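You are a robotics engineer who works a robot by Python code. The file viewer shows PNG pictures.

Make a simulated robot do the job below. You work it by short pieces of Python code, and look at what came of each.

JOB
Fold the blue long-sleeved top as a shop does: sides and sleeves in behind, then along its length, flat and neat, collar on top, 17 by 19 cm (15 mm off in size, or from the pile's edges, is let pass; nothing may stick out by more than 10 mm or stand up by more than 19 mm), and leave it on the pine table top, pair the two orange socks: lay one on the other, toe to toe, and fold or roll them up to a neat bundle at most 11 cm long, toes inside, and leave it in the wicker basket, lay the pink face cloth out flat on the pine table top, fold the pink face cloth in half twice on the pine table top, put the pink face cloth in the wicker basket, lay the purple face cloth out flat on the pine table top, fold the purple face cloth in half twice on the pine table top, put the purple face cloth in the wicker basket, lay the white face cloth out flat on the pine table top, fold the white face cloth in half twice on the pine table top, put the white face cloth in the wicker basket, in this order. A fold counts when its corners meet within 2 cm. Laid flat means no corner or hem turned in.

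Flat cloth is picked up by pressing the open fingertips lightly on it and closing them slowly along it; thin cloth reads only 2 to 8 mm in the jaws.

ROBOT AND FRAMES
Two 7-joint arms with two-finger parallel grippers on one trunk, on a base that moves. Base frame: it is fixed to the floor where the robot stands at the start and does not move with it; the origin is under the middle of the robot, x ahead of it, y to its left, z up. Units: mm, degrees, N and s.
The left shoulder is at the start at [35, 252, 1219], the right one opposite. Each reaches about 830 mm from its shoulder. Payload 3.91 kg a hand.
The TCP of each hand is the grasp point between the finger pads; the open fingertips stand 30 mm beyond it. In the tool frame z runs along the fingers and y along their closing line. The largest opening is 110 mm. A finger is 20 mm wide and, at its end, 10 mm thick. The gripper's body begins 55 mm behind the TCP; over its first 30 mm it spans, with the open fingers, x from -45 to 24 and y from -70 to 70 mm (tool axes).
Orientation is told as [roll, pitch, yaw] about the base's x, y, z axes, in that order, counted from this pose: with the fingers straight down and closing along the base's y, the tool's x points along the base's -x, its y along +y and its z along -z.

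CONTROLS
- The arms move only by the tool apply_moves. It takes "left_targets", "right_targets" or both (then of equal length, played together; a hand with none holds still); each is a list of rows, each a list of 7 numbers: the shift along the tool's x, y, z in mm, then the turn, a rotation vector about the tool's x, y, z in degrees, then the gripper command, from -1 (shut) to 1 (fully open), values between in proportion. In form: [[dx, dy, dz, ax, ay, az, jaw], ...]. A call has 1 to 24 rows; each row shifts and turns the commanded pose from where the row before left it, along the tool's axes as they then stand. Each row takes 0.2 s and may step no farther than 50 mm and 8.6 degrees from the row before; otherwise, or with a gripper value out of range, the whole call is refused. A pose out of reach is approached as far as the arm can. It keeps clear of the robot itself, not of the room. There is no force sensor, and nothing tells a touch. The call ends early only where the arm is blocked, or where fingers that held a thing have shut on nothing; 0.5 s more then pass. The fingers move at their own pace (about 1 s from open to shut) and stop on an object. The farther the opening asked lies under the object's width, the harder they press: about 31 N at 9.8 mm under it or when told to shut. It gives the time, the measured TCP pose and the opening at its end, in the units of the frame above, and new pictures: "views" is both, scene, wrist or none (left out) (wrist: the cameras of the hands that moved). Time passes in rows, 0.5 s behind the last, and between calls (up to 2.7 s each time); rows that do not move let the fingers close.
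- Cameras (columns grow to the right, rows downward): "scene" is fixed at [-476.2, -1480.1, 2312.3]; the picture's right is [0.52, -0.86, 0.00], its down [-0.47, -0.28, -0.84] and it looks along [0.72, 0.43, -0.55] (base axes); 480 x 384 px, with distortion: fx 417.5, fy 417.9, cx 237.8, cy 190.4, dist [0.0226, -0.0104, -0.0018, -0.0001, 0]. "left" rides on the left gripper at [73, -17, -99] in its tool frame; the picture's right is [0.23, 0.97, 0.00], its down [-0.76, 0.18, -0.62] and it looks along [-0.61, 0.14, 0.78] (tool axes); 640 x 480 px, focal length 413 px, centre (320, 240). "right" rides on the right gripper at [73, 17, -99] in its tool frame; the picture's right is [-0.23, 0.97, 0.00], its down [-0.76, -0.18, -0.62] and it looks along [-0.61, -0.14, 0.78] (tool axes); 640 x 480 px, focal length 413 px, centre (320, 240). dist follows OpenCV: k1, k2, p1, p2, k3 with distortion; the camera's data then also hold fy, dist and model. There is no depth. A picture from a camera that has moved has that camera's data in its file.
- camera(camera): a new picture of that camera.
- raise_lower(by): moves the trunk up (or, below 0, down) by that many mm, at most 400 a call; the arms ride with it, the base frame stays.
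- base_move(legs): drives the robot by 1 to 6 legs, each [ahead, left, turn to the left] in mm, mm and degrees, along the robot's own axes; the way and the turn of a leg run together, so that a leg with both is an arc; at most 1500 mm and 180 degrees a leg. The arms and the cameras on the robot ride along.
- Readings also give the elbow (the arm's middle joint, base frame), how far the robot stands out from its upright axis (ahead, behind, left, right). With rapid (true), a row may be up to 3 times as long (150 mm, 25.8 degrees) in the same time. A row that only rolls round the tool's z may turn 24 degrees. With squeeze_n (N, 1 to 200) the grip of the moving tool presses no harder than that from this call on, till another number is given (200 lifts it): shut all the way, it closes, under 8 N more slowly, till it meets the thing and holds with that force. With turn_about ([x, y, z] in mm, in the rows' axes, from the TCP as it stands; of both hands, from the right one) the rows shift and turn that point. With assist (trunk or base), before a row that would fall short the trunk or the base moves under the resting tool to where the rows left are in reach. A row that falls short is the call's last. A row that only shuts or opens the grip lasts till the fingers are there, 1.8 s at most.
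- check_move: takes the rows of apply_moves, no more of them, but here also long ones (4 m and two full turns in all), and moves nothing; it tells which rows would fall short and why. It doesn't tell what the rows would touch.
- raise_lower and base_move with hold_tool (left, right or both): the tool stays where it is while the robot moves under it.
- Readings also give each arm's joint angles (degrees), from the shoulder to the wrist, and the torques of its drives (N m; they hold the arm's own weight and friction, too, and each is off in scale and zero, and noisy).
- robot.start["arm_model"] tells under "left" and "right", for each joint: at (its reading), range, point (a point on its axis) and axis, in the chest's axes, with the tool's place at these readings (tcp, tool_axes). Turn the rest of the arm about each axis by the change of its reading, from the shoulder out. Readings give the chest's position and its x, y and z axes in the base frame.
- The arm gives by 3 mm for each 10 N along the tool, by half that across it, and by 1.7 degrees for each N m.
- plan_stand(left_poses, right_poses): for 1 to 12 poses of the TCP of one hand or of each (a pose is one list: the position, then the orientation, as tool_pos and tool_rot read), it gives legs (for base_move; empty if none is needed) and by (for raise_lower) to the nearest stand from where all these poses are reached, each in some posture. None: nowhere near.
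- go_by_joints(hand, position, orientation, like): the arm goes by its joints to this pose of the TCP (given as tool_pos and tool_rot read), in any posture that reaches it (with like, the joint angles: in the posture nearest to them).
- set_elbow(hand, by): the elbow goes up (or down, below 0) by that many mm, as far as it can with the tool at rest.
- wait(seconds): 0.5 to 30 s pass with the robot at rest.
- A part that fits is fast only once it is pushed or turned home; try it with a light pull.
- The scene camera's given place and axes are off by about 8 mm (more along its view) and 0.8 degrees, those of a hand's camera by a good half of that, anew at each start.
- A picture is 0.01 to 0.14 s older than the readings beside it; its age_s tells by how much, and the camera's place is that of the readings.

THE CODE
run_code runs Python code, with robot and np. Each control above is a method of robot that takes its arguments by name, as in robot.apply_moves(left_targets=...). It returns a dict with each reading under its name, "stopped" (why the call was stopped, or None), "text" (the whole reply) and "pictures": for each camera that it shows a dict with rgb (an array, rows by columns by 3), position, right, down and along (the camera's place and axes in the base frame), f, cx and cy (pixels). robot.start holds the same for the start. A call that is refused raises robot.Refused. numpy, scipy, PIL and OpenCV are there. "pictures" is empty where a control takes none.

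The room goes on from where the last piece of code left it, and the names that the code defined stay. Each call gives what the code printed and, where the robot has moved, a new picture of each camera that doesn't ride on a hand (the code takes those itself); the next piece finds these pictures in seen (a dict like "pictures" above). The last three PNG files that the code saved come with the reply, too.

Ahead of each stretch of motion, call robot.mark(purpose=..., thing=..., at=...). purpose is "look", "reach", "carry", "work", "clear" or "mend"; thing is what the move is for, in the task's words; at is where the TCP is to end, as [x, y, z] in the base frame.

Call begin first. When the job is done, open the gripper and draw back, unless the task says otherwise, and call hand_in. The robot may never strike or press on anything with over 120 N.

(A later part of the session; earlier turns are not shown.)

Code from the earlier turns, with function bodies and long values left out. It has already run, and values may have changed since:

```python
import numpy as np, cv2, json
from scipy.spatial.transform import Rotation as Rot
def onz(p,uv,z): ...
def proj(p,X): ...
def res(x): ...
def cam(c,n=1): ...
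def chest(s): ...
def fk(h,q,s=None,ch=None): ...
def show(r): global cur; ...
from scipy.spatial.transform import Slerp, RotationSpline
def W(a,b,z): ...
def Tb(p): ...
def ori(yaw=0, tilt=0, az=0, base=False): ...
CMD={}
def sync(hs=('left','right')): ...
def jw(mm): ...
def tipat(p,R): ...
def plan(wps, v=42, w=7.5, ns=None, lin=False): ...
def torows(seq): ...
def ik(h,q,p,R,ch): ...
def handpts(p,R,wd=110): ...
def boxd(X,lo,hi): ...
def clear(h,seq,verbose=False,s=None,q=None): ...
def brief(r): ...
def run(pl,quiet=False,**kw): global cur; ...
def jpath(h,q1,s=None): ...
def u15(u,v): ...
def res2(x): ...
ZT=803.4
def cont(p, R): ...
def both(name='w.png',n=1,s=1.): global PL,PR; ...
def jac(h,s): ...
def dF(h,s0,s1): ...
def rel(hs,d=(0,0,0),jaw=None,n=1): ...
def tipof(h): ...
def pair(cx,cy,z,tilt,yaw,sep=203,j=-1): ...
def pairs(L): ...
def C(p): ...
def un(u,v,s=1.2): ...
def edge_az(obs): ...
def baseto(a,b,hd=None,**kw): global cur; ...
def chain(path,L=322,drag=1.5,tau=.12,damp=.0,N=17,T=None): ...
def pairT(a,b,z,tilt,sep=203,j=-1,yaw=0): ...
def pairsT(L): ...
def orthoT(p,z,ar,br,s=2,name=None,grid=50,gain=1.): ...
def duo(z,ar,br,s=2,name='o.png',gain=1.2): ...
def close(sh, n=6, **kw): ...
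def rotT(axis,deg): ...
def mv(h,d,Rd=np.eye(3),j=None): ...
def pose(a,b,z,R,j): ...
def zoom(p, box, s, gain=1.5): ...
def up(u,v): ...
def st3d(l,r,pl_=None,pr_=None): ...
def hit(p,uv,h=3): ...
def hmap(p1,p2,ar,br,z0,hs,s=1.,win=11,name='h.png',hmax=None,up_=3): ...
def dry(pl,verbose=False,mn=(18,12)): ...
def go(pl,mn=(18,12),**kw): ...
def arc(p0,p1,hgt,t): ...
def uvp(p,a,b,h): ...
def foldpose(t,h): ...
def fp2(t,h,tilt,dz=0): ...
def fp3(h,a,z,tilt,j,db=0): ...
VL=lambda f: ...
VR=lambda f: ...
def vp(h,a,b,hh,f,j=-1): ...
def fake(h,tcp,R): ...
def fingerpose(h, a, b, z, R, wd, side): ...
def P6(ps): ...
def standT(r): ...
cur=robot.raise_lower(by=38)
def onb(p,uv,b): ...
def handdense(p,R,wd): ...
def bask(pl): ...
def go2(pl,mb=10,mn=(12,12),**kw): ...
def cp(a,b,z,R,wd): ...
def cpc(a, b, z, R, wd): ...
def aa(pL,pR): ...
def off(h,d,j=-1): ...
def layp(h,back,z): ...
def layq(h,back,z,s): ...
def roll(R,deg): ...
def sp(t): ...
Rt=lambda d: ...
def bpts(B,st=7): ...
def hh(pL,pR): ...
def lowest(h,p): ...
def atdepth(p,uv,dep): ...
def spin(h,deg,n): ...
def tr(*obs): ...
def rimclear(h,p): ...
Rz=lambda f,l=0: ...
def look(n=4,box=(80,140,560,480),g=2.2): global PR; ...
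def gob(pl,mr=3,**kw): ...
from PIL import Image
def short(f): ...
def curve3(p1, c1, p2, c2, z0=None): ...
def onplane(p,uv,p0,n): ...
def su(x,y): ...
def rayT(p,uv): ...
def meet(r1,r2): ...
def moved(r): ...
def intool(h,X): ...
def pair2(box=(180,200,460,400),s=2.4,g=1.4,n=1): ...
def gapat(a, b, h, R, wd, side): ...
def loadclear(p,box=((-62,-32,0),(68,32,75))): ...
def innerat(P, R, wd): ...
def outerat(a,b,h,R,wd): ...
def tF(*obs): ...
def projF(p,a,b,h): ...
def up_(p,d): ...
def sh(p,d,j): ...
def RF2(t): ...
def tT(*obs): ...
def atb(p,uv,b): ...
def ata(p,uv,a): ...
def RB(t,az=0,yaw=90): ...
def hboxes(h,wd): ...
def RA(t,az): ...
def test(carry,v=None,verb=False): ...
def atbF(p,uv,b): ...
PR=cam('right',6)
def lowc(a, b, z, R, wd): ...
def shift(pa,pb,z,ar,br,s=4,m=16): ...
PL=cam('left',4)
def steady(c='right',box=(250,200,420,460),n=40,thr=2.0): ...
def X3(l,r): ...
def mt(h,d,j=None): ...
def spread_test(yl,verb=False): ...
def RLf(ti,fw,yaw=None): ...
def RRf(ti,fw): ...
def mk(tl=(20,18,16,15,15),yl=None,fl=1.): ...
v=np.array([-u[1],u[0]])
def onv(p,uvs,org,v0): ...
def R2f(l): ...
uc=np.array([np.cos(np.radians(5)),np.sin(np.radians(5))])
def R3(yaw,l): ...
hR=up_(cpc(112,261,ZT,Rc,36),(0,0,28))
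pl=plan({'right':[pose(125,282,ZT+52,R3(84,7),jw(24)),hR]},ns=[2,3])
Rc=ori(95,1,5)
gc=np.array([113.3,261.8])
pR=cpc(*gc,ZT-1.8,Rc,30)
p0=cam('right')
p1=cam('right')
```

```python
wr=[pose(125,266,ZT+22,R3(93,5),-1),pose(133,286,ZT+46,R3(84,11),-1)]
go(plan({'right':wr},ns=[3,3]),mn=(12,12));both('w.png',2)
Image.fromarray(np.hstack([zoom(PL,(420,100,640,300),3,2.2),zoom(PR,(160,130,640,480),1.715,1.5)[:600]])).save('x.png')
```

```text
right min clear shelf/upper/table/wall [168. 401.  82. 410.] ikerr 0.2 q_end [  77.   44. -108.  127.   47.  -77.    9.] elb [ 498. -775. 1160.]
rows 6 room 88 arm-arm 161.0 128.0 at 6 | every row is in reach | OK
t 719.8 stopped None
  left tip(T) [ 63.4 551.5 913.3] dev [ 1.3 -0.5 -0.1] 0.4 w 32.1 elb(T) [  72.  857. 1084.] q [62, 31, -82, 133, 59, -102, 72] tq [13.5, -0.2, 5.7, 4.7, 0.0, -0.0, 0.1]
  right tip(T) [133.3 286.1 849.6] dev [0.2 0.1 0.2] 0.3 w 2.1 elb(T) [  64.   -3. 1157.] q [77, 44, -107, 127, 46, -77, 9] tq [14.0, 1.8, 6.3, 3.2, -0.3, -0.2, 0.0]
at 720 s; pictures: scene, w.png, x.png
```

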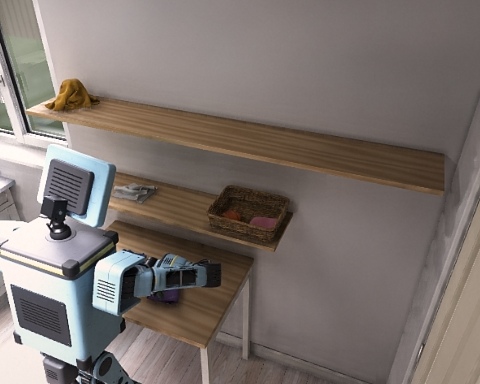

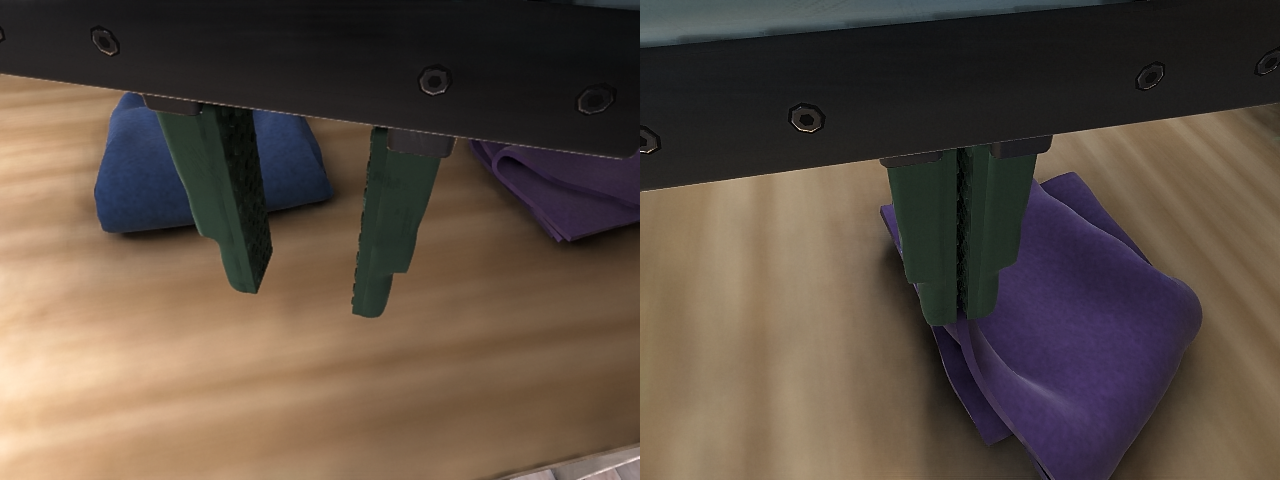

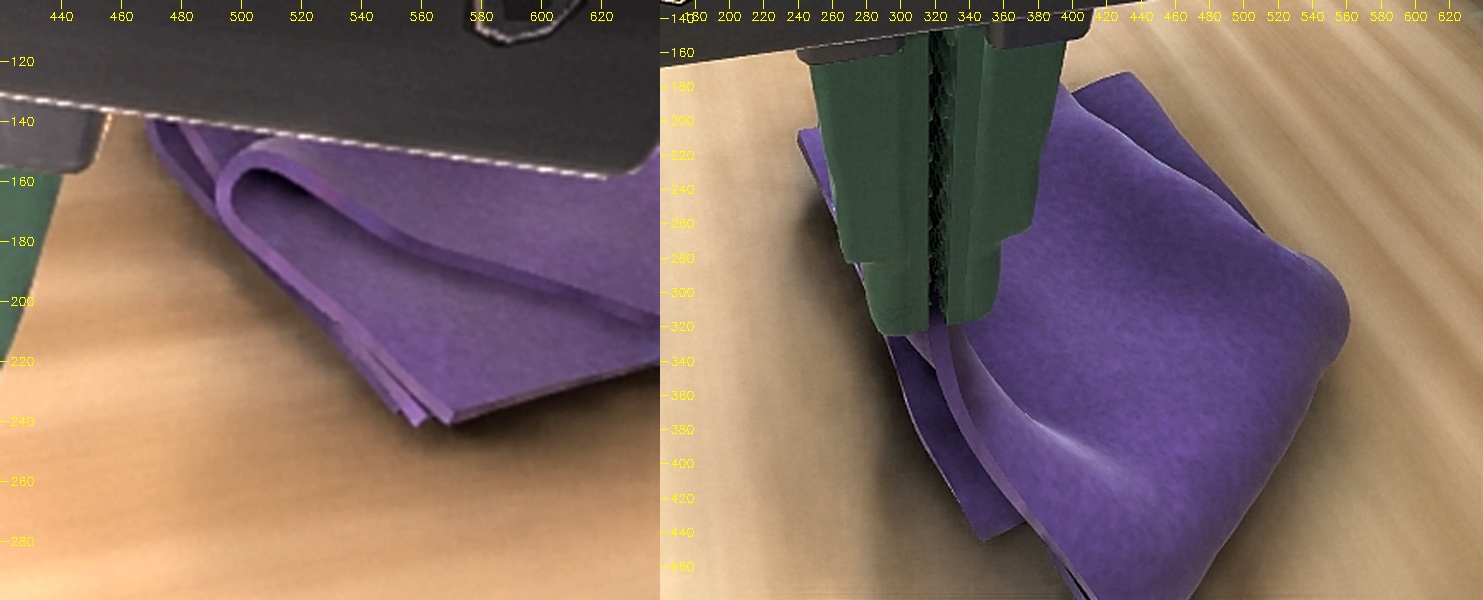

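```python
wr=[pose(128,310,ZT+48,R3(73,17),-1),pose(134,330,ZT+48,R3(64,20),-1),pose(146,346,ZT+46,R3(56,20),-1)]
go(plan({'right':wr},ns=[2,2,2]),mn=(12,12));both('w.png',2)
Image.fromarray(np.hstack([zoom(PL,(420,100,640,300),3,2.2),zoom(PR,(160,130,640,480),1.715,1.5)[:600]])).save('x.png')
```

```text
right min clear shelf/upper/table/wall [156. 403. 102. 401.] ikerr 0.1 q_end [  70.   27. -101.  120.   42.  -96.   41.] elb [ 518. -685. 1110.]
rows 6 room 102 arm-arm 128.0 30.0 at 6 | every row is in reach | OK
t 721.3 stopped None
  left tip(T) [ 63.5 551.7 913.2] dev [ 1.4 -0.2 -0.2] 0.4 w 32.1 elb(T) [  72.  857. 1084.] q [62, 31, -82, 133, 59, -102, 72] tq [13.4, -0.0, 5.7, 4.7, 0.0, 0.0, 0.0]
  right tip(T) [146.3 346.2 849.7] dev [0.3 0.2 0.3] 0.1 w 1.8 elb(T) [  98.   84. 1109.] q [70, 27, -101, 120, 42, -97, 42] tq [15.1, 1.4, 6.3, 3.9, -0.3, -0.1, -0.0]
at 721 s; pictures: scene, w.png, x.png
```

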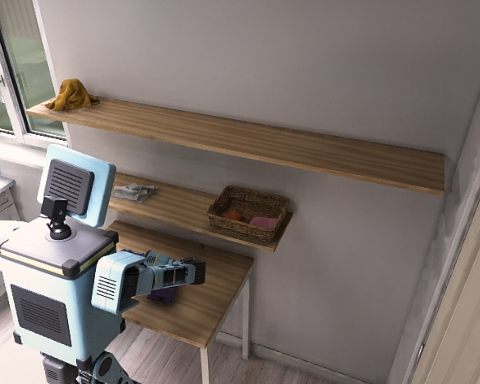

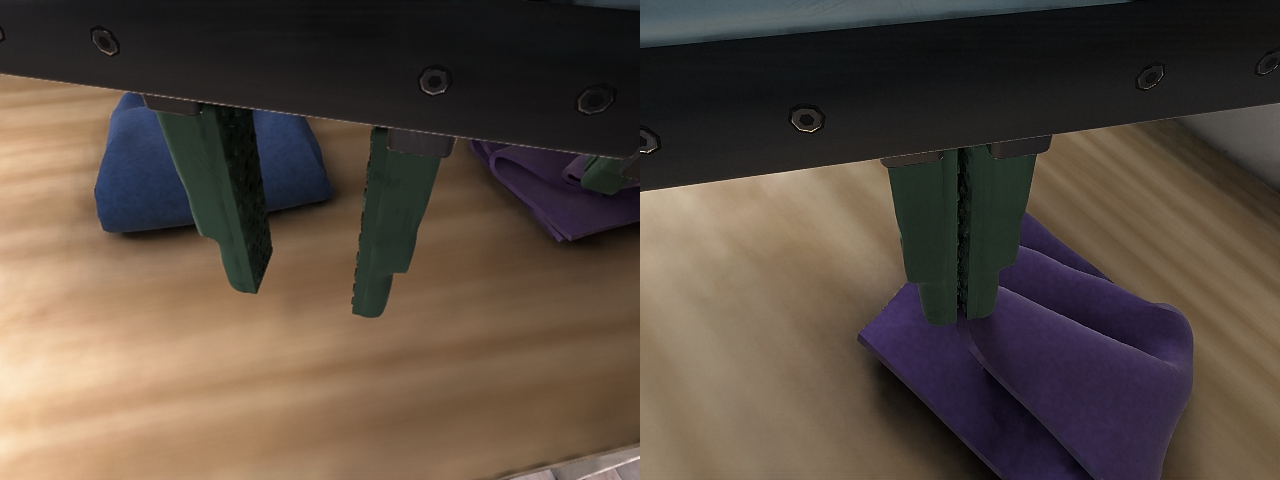

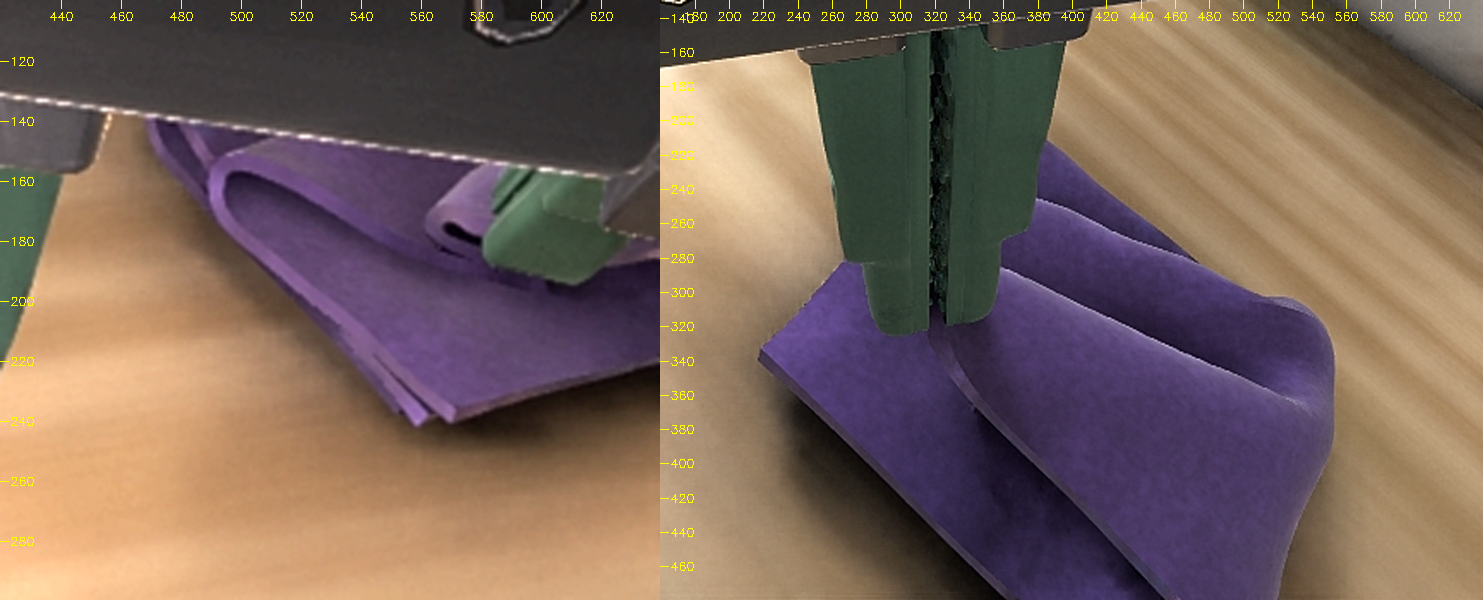

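```python
def RLr(lv,lu,yaw=-82): return rotT((-v[0],-v[1],0),lu)@ori(yaw,lv,yaw)   # lv: fingers lean to -v ; lu>0 fingers lean to +u
pRh=pose(134,340,ZT+36,R3(70,40),-1)
for lv,lu in((15,-10),(25,-10),(25,-16),(32,-12)):
    print(lv,lu,[hh(pose(a,b,ZT+22,RLr(lv,lu),-1),pRh) for a,b in((175,335),(190,345),(240,362))])
for h in(15,20,25,30): print(h,hit(PL,[(490,165),(500,152),(540,175),(562,176)],h).tolist())
RLq=RLr(25,-12)
Rm=Slerp([0,1],Rot.from_matrix([CMD['left'][1],RLq]))(0.5).as_matrix()
wl=[pose(160,490,ZT+105,Rm,jw(12)),pose(200,385,ZT+62,RLq,-1)]
wr=[pose(138,342,ZT+40,R3(64,32),-1),pRh]
pl=plan({'left':wl,'right':wr},w=7.5);dry(pl,mn=(12,-50));print([hh(a,b) for a,b in zip(pl['left'],pl['right'])])
```

```text
15 -10 [0, 3, 54]
25 -10 [0, 3, 54]
25 -16 [0, 14, 67]
32 -12 [0, 7, 59]
15 [[204.7, 378.4], [218.1, 362.8], [185.8, 345.3], [181.3, 329.0]]
20 [[199.7, 382.7], [212.7, 367.4], [181.2, 350.3], [176.8, 334.4]]
25 [[194.6, 386.9], [207.4, 372.1], [176.6, 355.3], [172.3, 339.8]]
30 [[189.6, 391.2], [202.0, 376.7], [172.0, 360.3], [167.7, 345.1]]
left min clear shelf/upper/table/wall [ 60. 403. 113. 306.] ikerr 0.2 q_end [ 63.  14. -78.  88.  73. -69. -12.] elb [ 421.  -13. 1073.]
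right min clear shelf/upper/table/wall [150. 429.  56. 401.] ikerr 0.2 q_end [  71.   21. -119.  124.   18. -105.   45.] elb [ 521. -656. 1101.]
rows 9 room 56 arm-arm 30.0 21.0 at 8 | every row is in reach | OK
[21, 33, 42, 46, 47, 43, 39, 37, 33, 30]
at 721 s; pictures: scene
```

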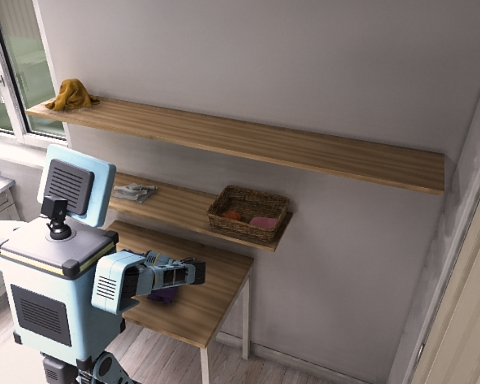

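```python
def hh2(pL,pR):
    BL=hboxes('left',max(0,(pL[2]+1)*55));BR=hboxes('right',max(3,(pR[2]+1)*55))
    X=bpts(BL)@pL[1].T+pL[0];Y=(X-pR[0])@pR[1]
    D=np.array([boxd(Y,lo,hi) for lo,hi in BR]);k,i=np.unravel_index(D.argmin(),D.shape)
    return round(float(D.min())),int(k),(Tb(X[i])-[0,0,ZT]).round().tolist(),((X[i]-pL[0])@pL[1]).round().tolist()
def lowblue(pL):
    X=Tb(bpts(hboxes('left',max(0,(pL[2]+1)*55)),6)@pL[1].T+pL[0]);m=(X[:,0]>185)&(X[:,1]>495)
    return round(X[m,2].min()-ZT) if m.any() else None
for yr,lr in((70,40),(75,48),(85,48)):
  pRh=pose(131,340,ZT+34,R3(yr,lr),-1)
  for lv,lu in((20,-12),(20,-20)):
    print(yr,lr,lv,lu,[hh2(pose(a,b,ZT+22,RLr(lv,lu),-1),pRh) for a,b in((178,340),)],lowblue(pose(240,365,ZT+22,RLr(lv,lu),-1)))
```

```text
70 40 20 -12 [(0, 0, [132.0, 385.0, 136.0], [12.0, -62.0, -85.0])] 95
70 40 20 -20 [(13, 0, [148.0, 387.0, 141.0], [12.0, -62.0, -85.0])] 91
75 48 20 -12 [(12, 0, [131.0, 392.0, 134.0], [20.0, -62.0, -85.0])] 95
75 48 20 -20 [(24, 4, [164.0, 356.0, 48.0], [10.0, -20.0, 5.0])] 91
85 48 20 -12 [(21, 4, [160.0, 356.0, 46.0], [10.0, -20.0, 5.0])] 95
85 48 20 -20 [(25, 4, [164.0, 356.0, 48.0], [10.0, -20.0, 5.0])] 91
at 721 s; pictures: none, as the robot has not moved
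```

```python
pRh=pose(131,340,ZT+35,R3(78,46),-1)
RLq=RLr(22,-17)
Rm=Slerp([0,1],Rot.from_matrix([CMD['left'][1],RLq]))(0.55).as_matrix()
wl=[pose(150,490,ZT+90,Rm,jw(8)),pose(193,372,ZT+46,RLq,-1)]
wr=[pose(138,342,ZT+40,R3(66,33),-1),pRh]
pl=plan({'left':wl,'right':wr},w=7.)
ok=dry(pl,mn=(12,-50));hs=[hh(a,b) for a,b in zip(pl['left'],pl['right'])];print(hs,[lowblue(p) for p in pl['left']])
if ok and min(hs)>=18:
    robot.mark(purpose='mend',thing='purple face cloth',at=wl[-1][0].tolist())
    PLb=PL;run(pl);both('w.png',2)
    Image.fromarray(zoom(PL,(60,180,560,480),2.6,1.7)).save('x.png')
```

```text
left min clear shelf/upper/table/wall [ 63. 416.  92. 301.] ikerr 0.2 q_end [ 62.   9. -78.  80.  77. -72. -15.] elb [ 426.  -39. 1069.]
right min clear shelf/upper/table/wall [149. 429.  44. 401.] ikerr 0.0 q_end [  71.   20. -125.  125.    9. -106.   43.] elb [ 521. -654. 1101.]
rows 9 room 44 arm-arm 30.0 23.0 at 7 | every row is in reach | OK
[21, 35, 43, 48, 48, 45, 39, 35, 38, 40] [None, None, None, 180, 169, 155, 122, 129, 136, 112]
t 723.6 stopped None
  left tip(T) [195.9 371.8 849.7] dev [ 2.9 -0.2  0.3] 0.2 w 0.0 elb(T) [ 102.  735. 1071.] q [62, 9, -78, 79, 77, -71, -15] tq [18.0, -3.3, 6.6, 5.5, 0.3, 0.3, 0.1]
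  right tip(T) [131.7 339.4 839.1] dev [ 0.8 -0.7  0.9] 0.4 w 1.8 elb(T) [ 103.  111. 1099.] q [71, 21, -124, 126, 8, -105, 42] tq [13.5, 1.0, 5.7, 4.8, -0.5, -0.4, -0.1]
at 724 s; pictures: scene, w.png, x.png
```

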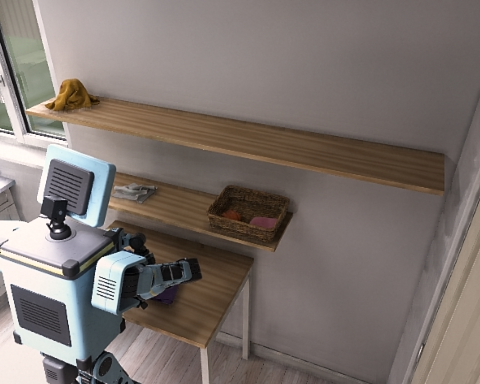

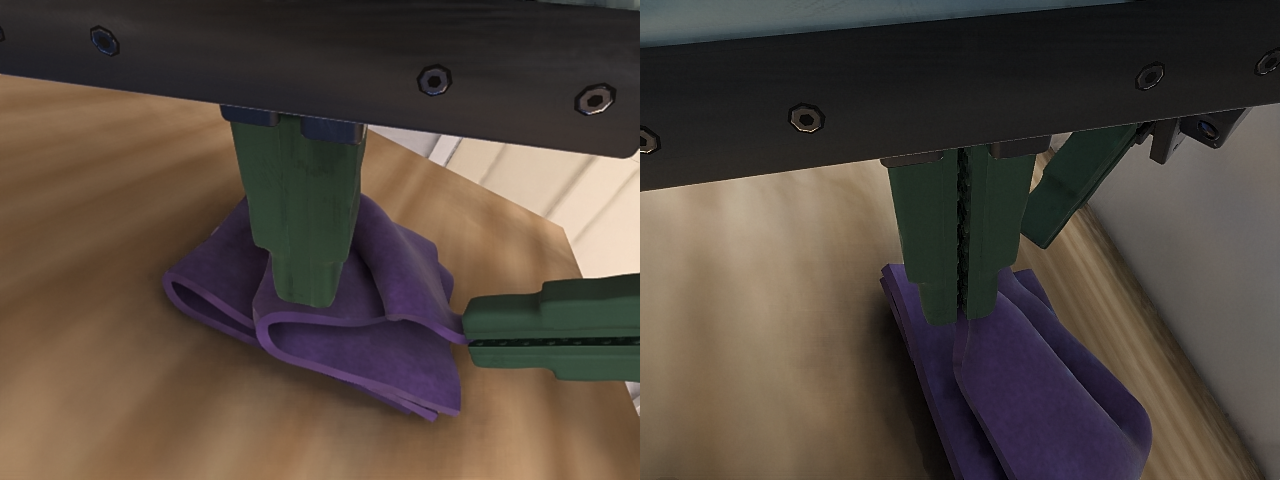

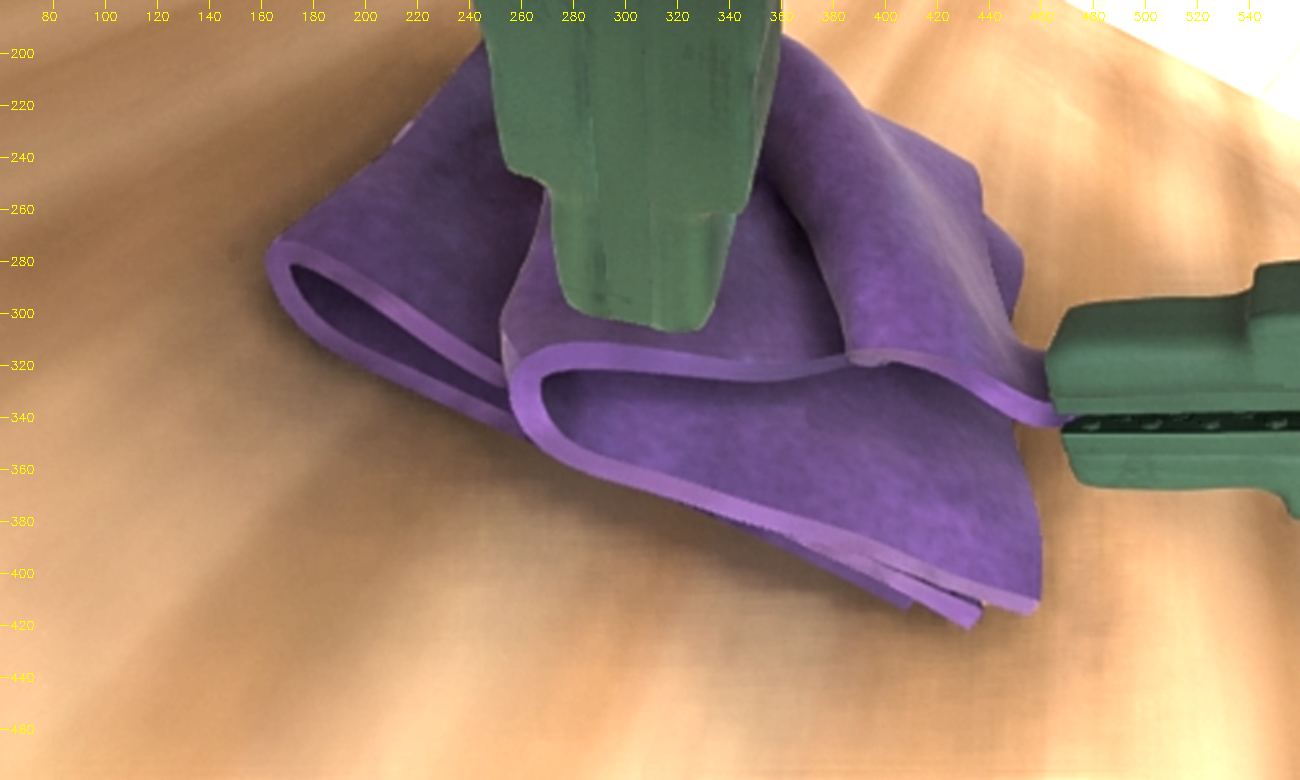

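```python
def curve3(pa,uvs,pb,cv,hs=np.arange(0,50,.5)):
    cv=np.array(cv,float);D=np.concatenate([np.linspace(cv[i],cv[i+1],30) for i in range(len(cv)-1)]);out=[]
    for uv in uvs:
        X=np.array([onz(C(pa),[up(*uv)],ZT+h)[0] for h in hs]);w=proj(C(pb),X);w=np.c_[639-w[:,0],479-w[:,1]]
        d=np.linalg.norm(w[:,None]-D[None],axis=2).min(1);i=d.argmin();out.append((*Tb(X[i])[:2].round(1),hs[i],round(d[i],1)))
    return out
print(tT((PLb,(489,165)),(PL,(256,332))),tT((PLb,(571,238)),(PL,(459,410))),tT((PLb,(559,242)),(PL,(432,421))),tT((PLb,(550,237)),(PL,(408,414))))
for r in curve3(PL,[(266,314),(280,311),(300,312),(330,316),(360,319),(380,317)],PLb,[(490,157),(497,151),(506,152),(520,160),(540,172),(560,182),(580,189)]): print(r)
print(hit(PL,[(162,280)],10),hit(PL,[(270,255),(253,300)],18))
Image.fromarray(zoom(PLb,(460,120,640,260),6,2.2)).save('x.png')
```

```text
(array([204.7, 378.6,  16.1]), [1.2, 1.2]) (array([120.7, 361.9,  19.5]), [0.7, 0.7]) (array([126.1, 362.5,   8.3]), [0.1, 0.1]) (array([134.8, 361.6,   3.5]), [0.4, 0.4])
(np.float64(203.8), np.float64(379.2), np.float64(29.0), np.float64(0.2))
(np.float64(199.7), np.float64(377.8), np.float64(32.5), np.float64(0.1))
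(np.float64(193.1), np.float64(376.2), np.float64(35.5), np.float64(0.2))
(np.float64(182.9), np.float64(365.5), np.float64(32.0), np.float64(0.1))
(np.float64(171.3), np.float64(351.4), np.float64(27.0), np.float64(0.2))
(np.float64(163.2), np.float64(338.4), np.float64(23.5), np.float64(0.1))
[[251.2 373. ]] [[222.5 331.2]
 [213.9 364.4]]
at 724 s; pictures: x.png
```

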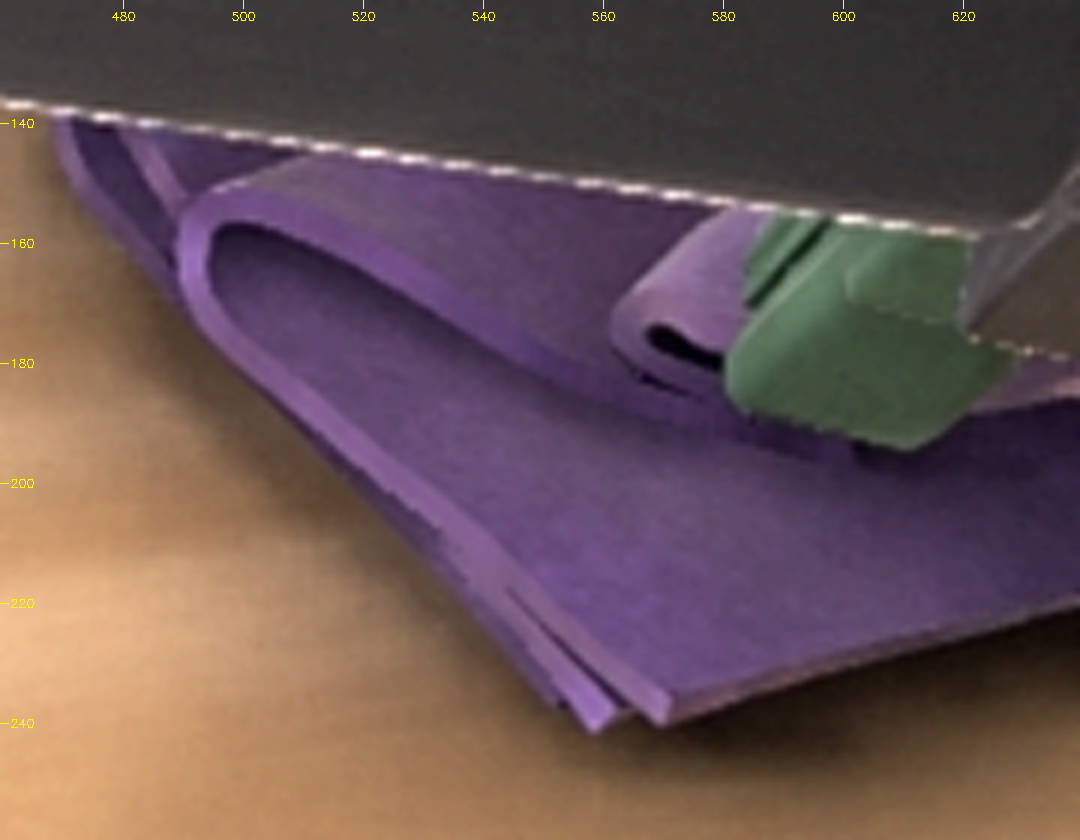

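```python
def lc(a,b,h,R): 
    p=lowc(a-2.5,b,ZT+h,R,0);return (p[0],p[1],-1)
wl=[lc(188,350,32,RLr(22,-17)),lc(188,348,19,RLr(22,-17)),lc(205,355,19,RLr(22,-15)),lc(223,363,19.5,RLr(22,-13))]
pl=plan({'left':wl},ns=[2,2,2,2])
ok=dry(pl,mn=(12,-50));hs=[hh(a,pRh) for a in pl['left']];print(hs,[lowblue(p) for p in pl['left']])
if ok and min(hs)>=15:
    robot.mark(purpose='mend',thing='purple face cloth',at=wl[-1][0].tolist())
    PLc=PL;run(pl);both('w.png',2)
    Image.fromarray(zoom(PL,(100,180,600,480),2.6,1.7)).save('x.png')
```

```text
left min clear shelf/upper/table/wall [ 63. 454.  71. 288.] ikerr 0.2 q_end [ 62.   5. -80.  72.  74. -68. -18.] elb [ 430.  -66. 1070.]
rows 8 room 71 arm-arm 36.0 14.0 at 4 | every row is in reach | OK
[40, 27, 23, 24, 22, 28, 38, 45, 53] [112, 137, 237, None, None, 226, 131, 126, 115]
t 725.8 stopped None
  left tip(T) [218.2 353.7 828.9] dev [3.4 0.4 0.7] 0.3 w 0.0 elb(T) [ 104.  708. 1072.] q [63, 4, -80, 72, 74, -68, -18] tq [18.4, -3.9, 6.3, 5.3, 0.2, 0.3, 0.1]
  right tip(T) [131.1 340.2 838.7] dev [0.  0.3 0.3] 0.3 w 1.8 elb(T) [ 103.  113. 1098.] q [70, 21, -125, 125, 8, -106, 42] tq [13.6, 1.1, 5.2, 4.9, -0.6, -0.5, 0.0]
at 726 s; pictures: scene, w.png, x.png
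```

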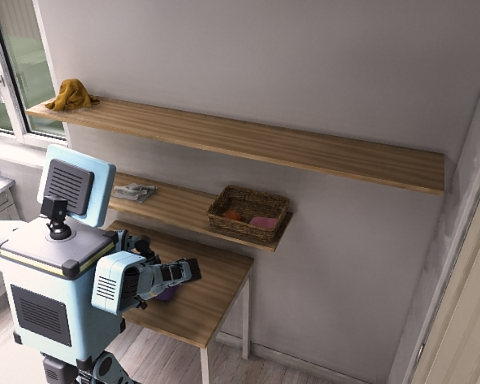

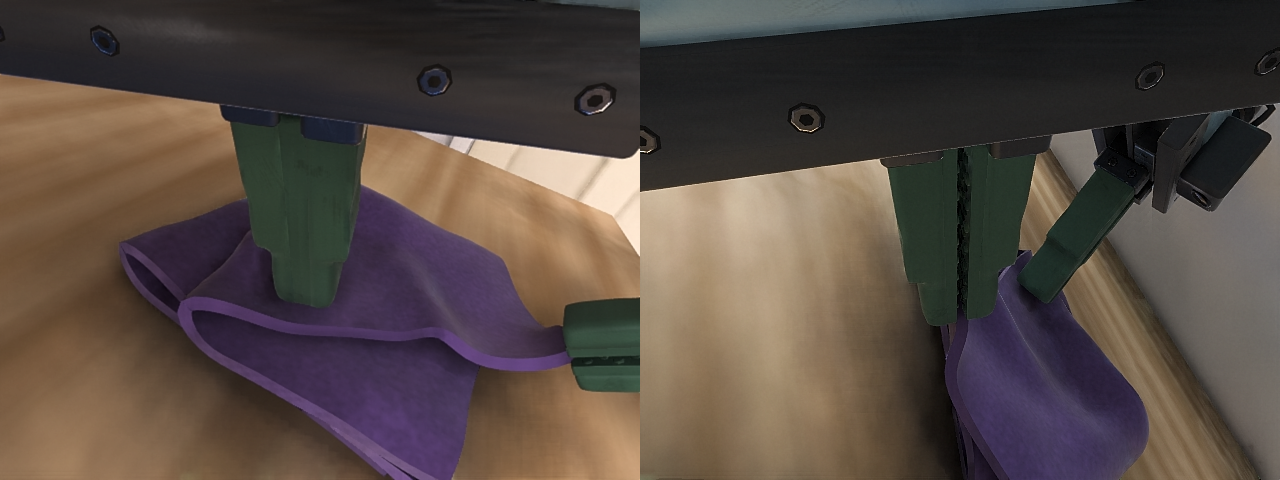

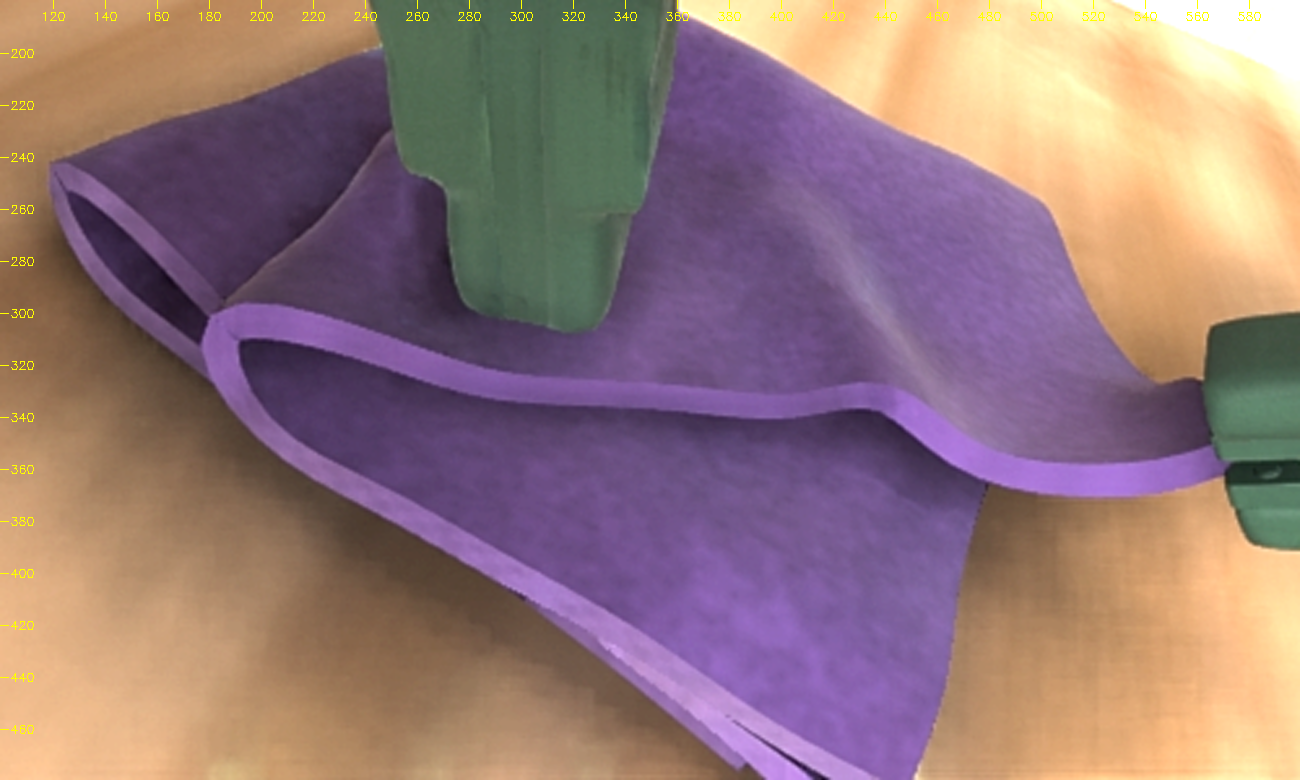

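```python
for h in (14,20,26): print(h,'apex',hit(PL,[(178,318)],h).tolist(),'fixed',hit(PL,[(119,245)],h-6).tolist())
print(onv(PL,[(178,318),(119,245),(200,297),(300,324),(400,330),(430,327),(480,356),(540,357)],np.array([134.8,361.6]),0))
print(onv(PL,[(178,318),(119,245),(200,297),(300,324),(400,330),(430,327),(480,356),(540,357)],np.array([134.8,361.6]),-10))
Image.fromarray(zoom(PR,(260,200,560,480),3.4,1.7)).save('x.png')
print(tT((PL,(178,318)),(PR,(384,251))))
```

```text
14 apex [[248.2, 385.8]] fixed [[291.2, 363.3]]
20 apex [[245.3, 390.8]] fixed [[286.0, 369.3]]
26 apex [[242.5, 395.9]] fixed [[280.9, 375.4]]
[[118.8   0.    5.2]
 [142.2   0.   26.2]
 [112.7   0.   18.2]
 [ 78.8   0.   23.5]
 [ 50.    0.   36.2]
 [ 42.7   0.   41.4]
 [ 25.3   0.   38.2]
 [ 10.9   0.   45.9]]
[[122.7 -10.   -5.8]
 [148.5 -10.   17.3]
 [116.  -10.    8.5]
 [ 78.7 -10.   14.3]
 [ 47.  -10.   28.2]
 [ 39.  -10.   34. ]
 [ 19.8 -10.   30.5]
 [  4.  -10.   38.9]]
(array([246.5, 389.3,  20.5]), [1.7, 1.7])
at 726 s; pictures: x.png
```

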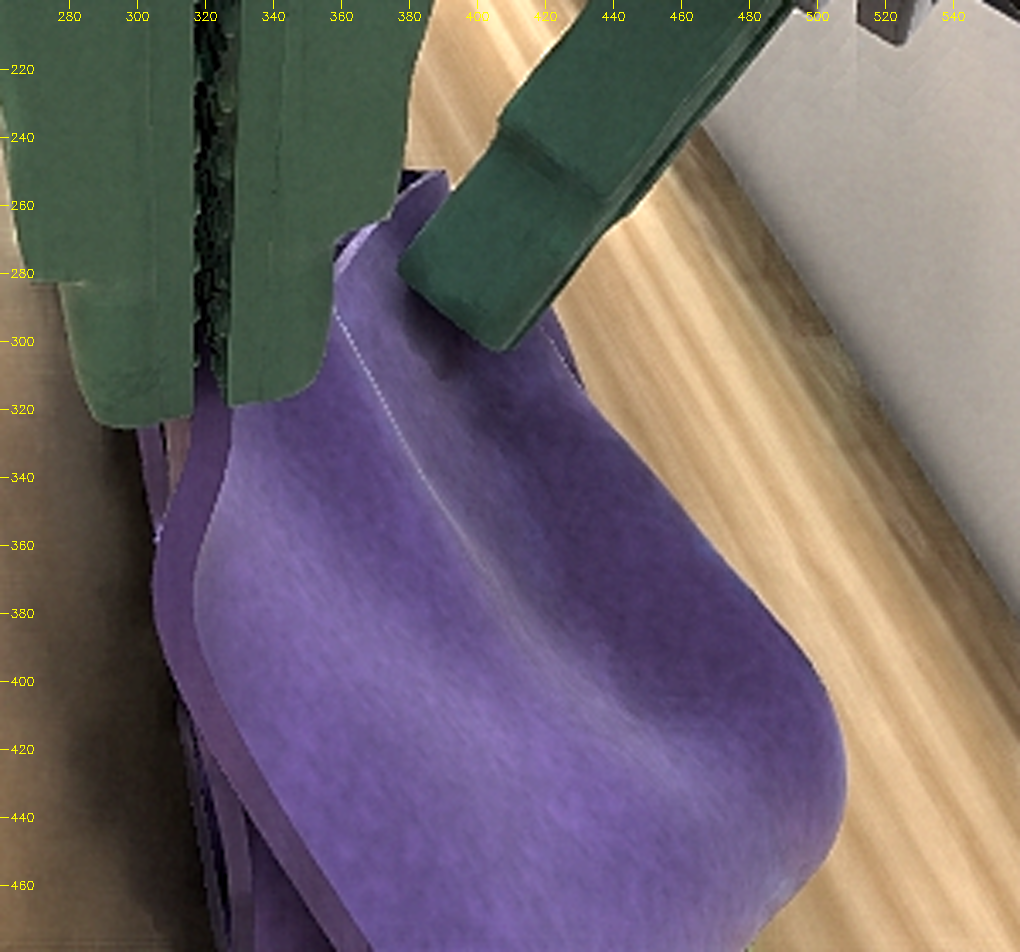

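```python
print('bottom hem',hit(PL,[(385,475),(330,433),(300,408)],0).tolist(),hit(PL,[(150,305),(175,322)],0).tolist())
print('inner near hem',hit(PL,[(452,478),(465,420),(478,370)],14).tolist())
PS=cam('scene',6)
Image.fromarray(np.hstack([orthoT(PS,ZT+8,(100,330),(190,430),2.7,gain=2.2),orthoT(PL,ZT+10,(100,330),(190,430),2.7,gain=1.6)])).save('s.png')
```

```text
bottom hem [[169.7, 388.7], [189.4, 385.2], [201.3, 382.5]] [[266.4, 374.8], [254.6, 376.1]]
inner near hem [[155.0, 389.3], [152.1, 366.9], [148.0, 340.4]]
at 726 s; pictures: s.png
```

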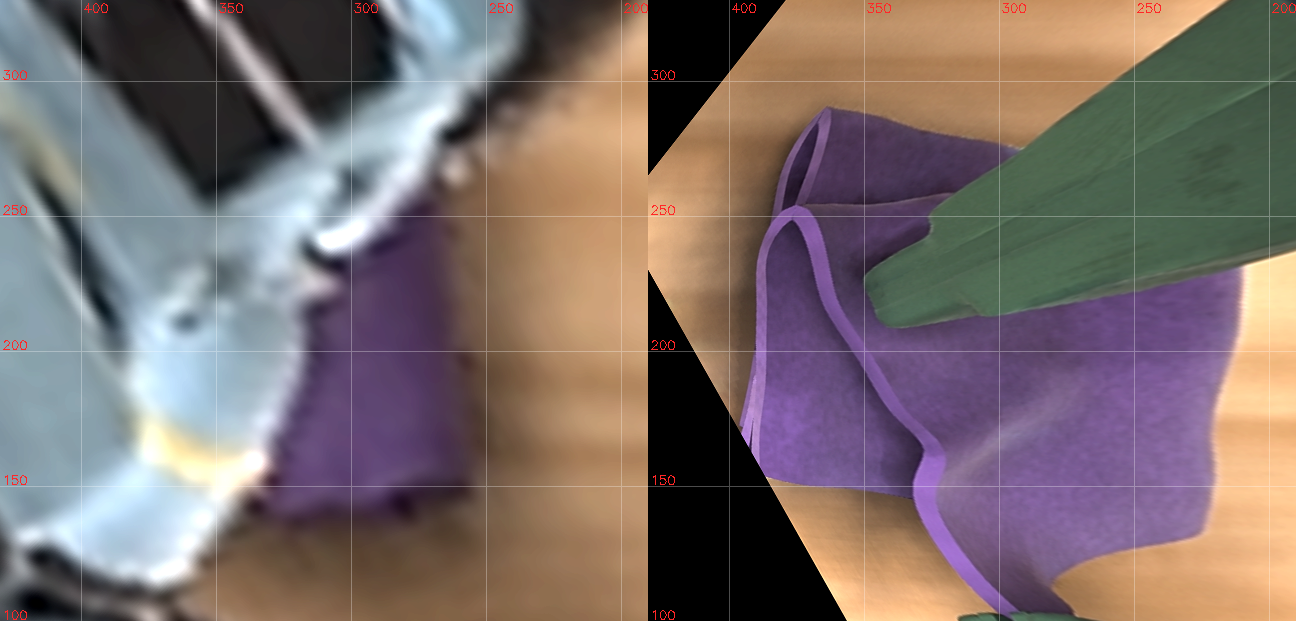

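```python
th=-8.2;u=np.array([np.cos(np.radians(th)),np.sin(np.radians(th))]);v=np.array([-u[1],u[0]]);U=np.r_[u,0];V=np.r_[v,0]
B0=np.array([168.,389.])
def PF(uu,vv): return B0+uu*u+vv*v
Rpin=R3(66,47)
def rc(uu,vv,h,R):
    p=cpc(*PF(uu,vv),ZT+h,R,2);return (p[0],p[1],-1)
wr=[rc(-2,-28,32,R3(71,47)),rc(10,-17,24,Rpin),rc(10,-17,8,Rpin)]
pLc=(CMD['left'][0],CMD['left'][1],-1)
pl=plan({'right':wr},ns=[2,2,2])
ok=dry(pl,mn=(12,-50));hs=[hh2(pLc,a) for a in pl['right']];print(hs)
```

```text
right min clear shelf/upper/table/wall [148. 437.  21. 417.] ikerr 0.2 q_end [  67.   13. -116.  109.   15. -106.   44.] elb [ 512. -612. 1078.]
rows 6 room 21 arm-arm 42.0 9.0 at 2 | every row is in reach | OK
[(53, 0, [170.0, 402.0, 138.0], [12.0, -62.0, -85.0]), (30, 0, [169.0, 409.0, 135.0], [20.0, -62.0, -85.0]), (14, 0, [167.0, 416.0, 133.0], [27.0, -62.0, -85.0]), (3, 0, [167.0, 416.0, 133.0], [27.0, -62.0, -85.0]), (0, 0, [167.0, 416.0, 133.0], [27.0, -62.0, -85.0]), (0, 0, [165.0, 423.0, 130.0], [35.0, -62.0, -85.0]), (4, 0, [169.0, 404.0, 112.0], [24.0, -57.0, -62.0])]
at 726 s; pictures: scene
```

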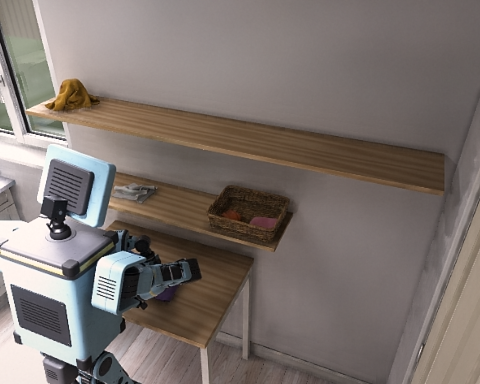

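```python
def RLr(lv,lu,yaw=None):
    yaw=th-90 if yaw is None else yaw
    return rotT((-v[0],-v[1],0),lu)@ori(yaw,lv,yaw)
def lcp(uu,vv,h,R): return lc(*PF(uu,vv),h,R)
for yr,lr in((78,47),(85,48),(85,53)):
  for lv,lu,yl in((22,-20,-90),(22,-25,-90),(15,-25,-90),(22,-25,-98)):
    R=RLr(lv,lu,yl);pl_=lcp(57,-18,21,R)
    print(yr,lr,lv,lu,yl,[hh2(pl_,rc(uu,vv,h,R3(yr,lr)))[:2] for uu,vv,h in((0,-25,28),(10,-17,20),(10,-17,8))])
```

```text
78 47 22 -20 -90 [(28, 4), (20, 4), (19, 4)]
78 47 22 -25 -90 [(31, 4), (20, 4), (20, 4)]
78 47 15 -25 -90 [(32, 4), (20, 4), (20, 4)]
78 47 22 -25 -98 [(32, 4), (20, 4), (19, 4)]
85 48 22 -20 -90 [(29, 4), (20, 4), (18, 4)]
85 48 22 -25 -90 [(32, 4), (20, 4), (19, 4)]
85 48 15 -25 -90 [(33, 4), (20, 4), (19, 4)]
85 48 22 -25 -98 [(32, 4), (20, 4), (19, 4)]
85 53 22 -20 -90 [(29, 4), (21, 4), (19, 4)]
85 53 22 -25 -90 [(32, 4), (21, 4), (20, 4)]
85 53 15 -25 -90 [(33, 4), (21, 4), (20, 4)]
85 53 22 -25 -98 [(34, 4), (21, 4), (20, 4)]
at 726 s; pictures: none, as the robot has not moved
```

```python
Rpin=R3(78,47);RLs=RLr(20,-22,-90)
wr=[rc(-8,-33,31,Rpin),rc(10,-17,23,Rpin),rc(10,-17,8,Rpin)]
wl=[lcp(58,-18,20.5,RLs),lcp(58,-18,21,RLs),lcp(58,-18,22,RLs)]
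pl=plan({'left':wl,'right':wr},ns=[2,2,2])
ok=dry(pl,mn=(12,-50));hs=[hh2(a,b)[0] for a,b in zip(pl['left'],pl['right'])];print(hs)
if ok and min(hs)>=15:
    robot.mark(purpose='mend',thing='purple face cloth',at=wr[-1][0].tolist())
    PLc=PL;run(pl);both('w.png',2)
    Image.fromarray(zoom(PL,(100,180,600,480),2.6,1.7)).save('x.png')
```

```text
left min clear shelf/upper/table/wall [ 56. 442.  69. 260.] ikerr 0.2 q_end [ 66.  -4. -80.  54.  85. -79. -33.] elb [ 445. -115. 1090.]
right min clear shelf/upper/table/wall [143. 429.  21. 419.] ikerr 0.3 q_end [  70.   17. -122.  114.   10.  -99.   39.] elb [ 520. -631. 1095.]
rows 6 room 21 arm-arm 42.0 18.0 at 6 | every row is in reach | OK
[53, 49, 38, 26, 22, 20, 20]
t 727.4 stopped None
  left tip(T) [216.6 354.2 830.9] dev [ 2.4  0.6 -0. ] 0.4 w 0.0 elb(T) [ 110.  659. 1089.] q [66, -4, -79, 54, 84, -79, -33] tq [19.4, -5.1, 5.5, 4.5, 0.4, -0.0, 0.1]
  right tip(T) [176.2 370.  819.2] dev [ 0.8 -0.7  1.3] 0.2 w 1.8 elb(T) [ 109.  137. 1096.] q [71, 16, -122, 114, 10, -99, 40] tq [13.9, 0.0, 5.8, 4.2, -0.4, -0.3, -0.0]
at 727 s; pictures: scene, w.png, x.png
```

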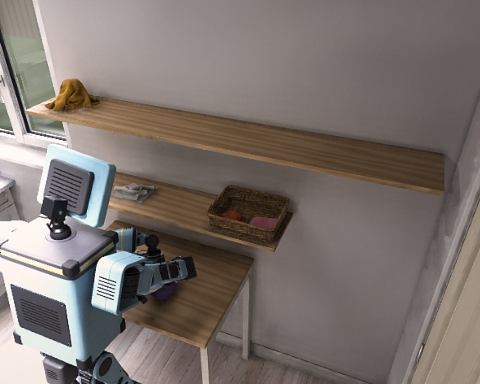

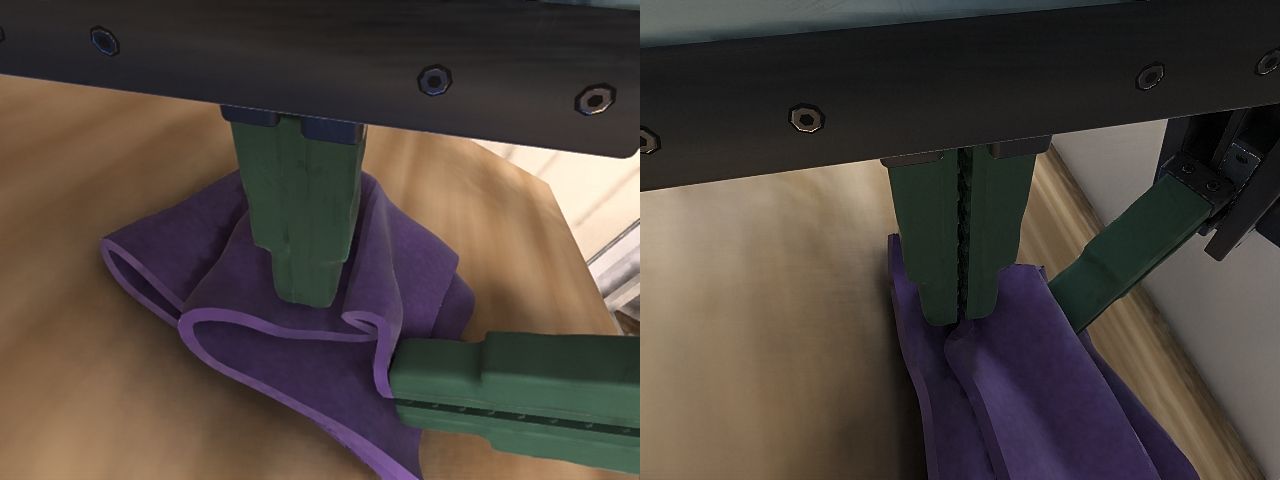

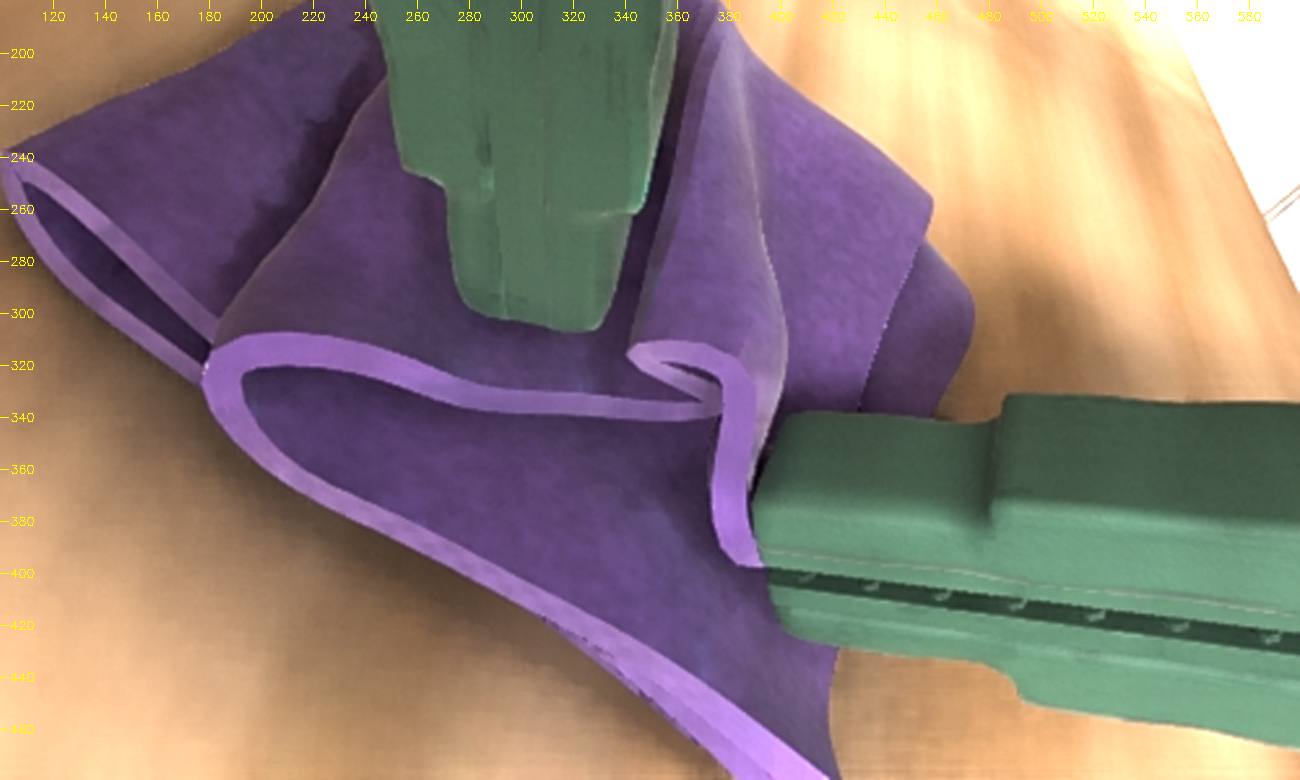

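```python
def stroke(wl,ns):
    global PLc
    pl=plan({'left':wl},ns=ns)
    pRc=(CMD['right'][0],CMD['right'][1],-1)
    ok=dry(pl,mn=(12,-50));hs=[hh2(a,pRc)[0] for a in pl['left']];print(hs,[lowblue(p) for p in pl['left']])
    if ok and min(hs)>=12:
        robot.mark(purpose='mend',thing='purple face cloth',at=wl[-1][0].tolist())
        PLc=PL;run(pl);both('w.png',2)
        Image.fromarray(zoom(PL,(100,180,600,480),2.6,1.7)).save('x.png')
stroke([lcp(62,-17.5,21,RLs),lcp(84,-14,22,RLr(20,-17,-90))],[1,3])
```

```text
left min clear shelf/upper/table/wall [ 50. 436.  70. 251.] ikerr 0.1 q_end [ 67.  -4. -79.  52.  82. -76. -36.] elb [ 448. -117. 1095.]
rows 4 room 50 arm-arm 18.0 20.0 at 0 | every row is in reach | OK
[20, 24, 30, 37, 45] [None, None, None, None, None]
t 728.7 stopped None
  left tip(T) [242.9 354.7 831.3] dev [2.8 0.8 0.8] 0.5 w 0.0 elb(T) [ 112.  657. 1095.] q [67, -4, -79, 52, 82, -76, -36] tq [20.7, -5.5, 5.4, 4.5, 0.4, 0.1, 0.0]
  right tip(T) [175.9 370.  819.1] dev [ 0.5 -0.7  1.2] 0.2 w 1.8 elb(T) [ 109.  137. 1096.] q [71, 16, -122, 114, 10, -99, 40] tq [13.6, 0.3, 5.5, 3.9, -0.4, -0.4, -0.0]
at 729 s; pictures: scene, w.png, x.png
```

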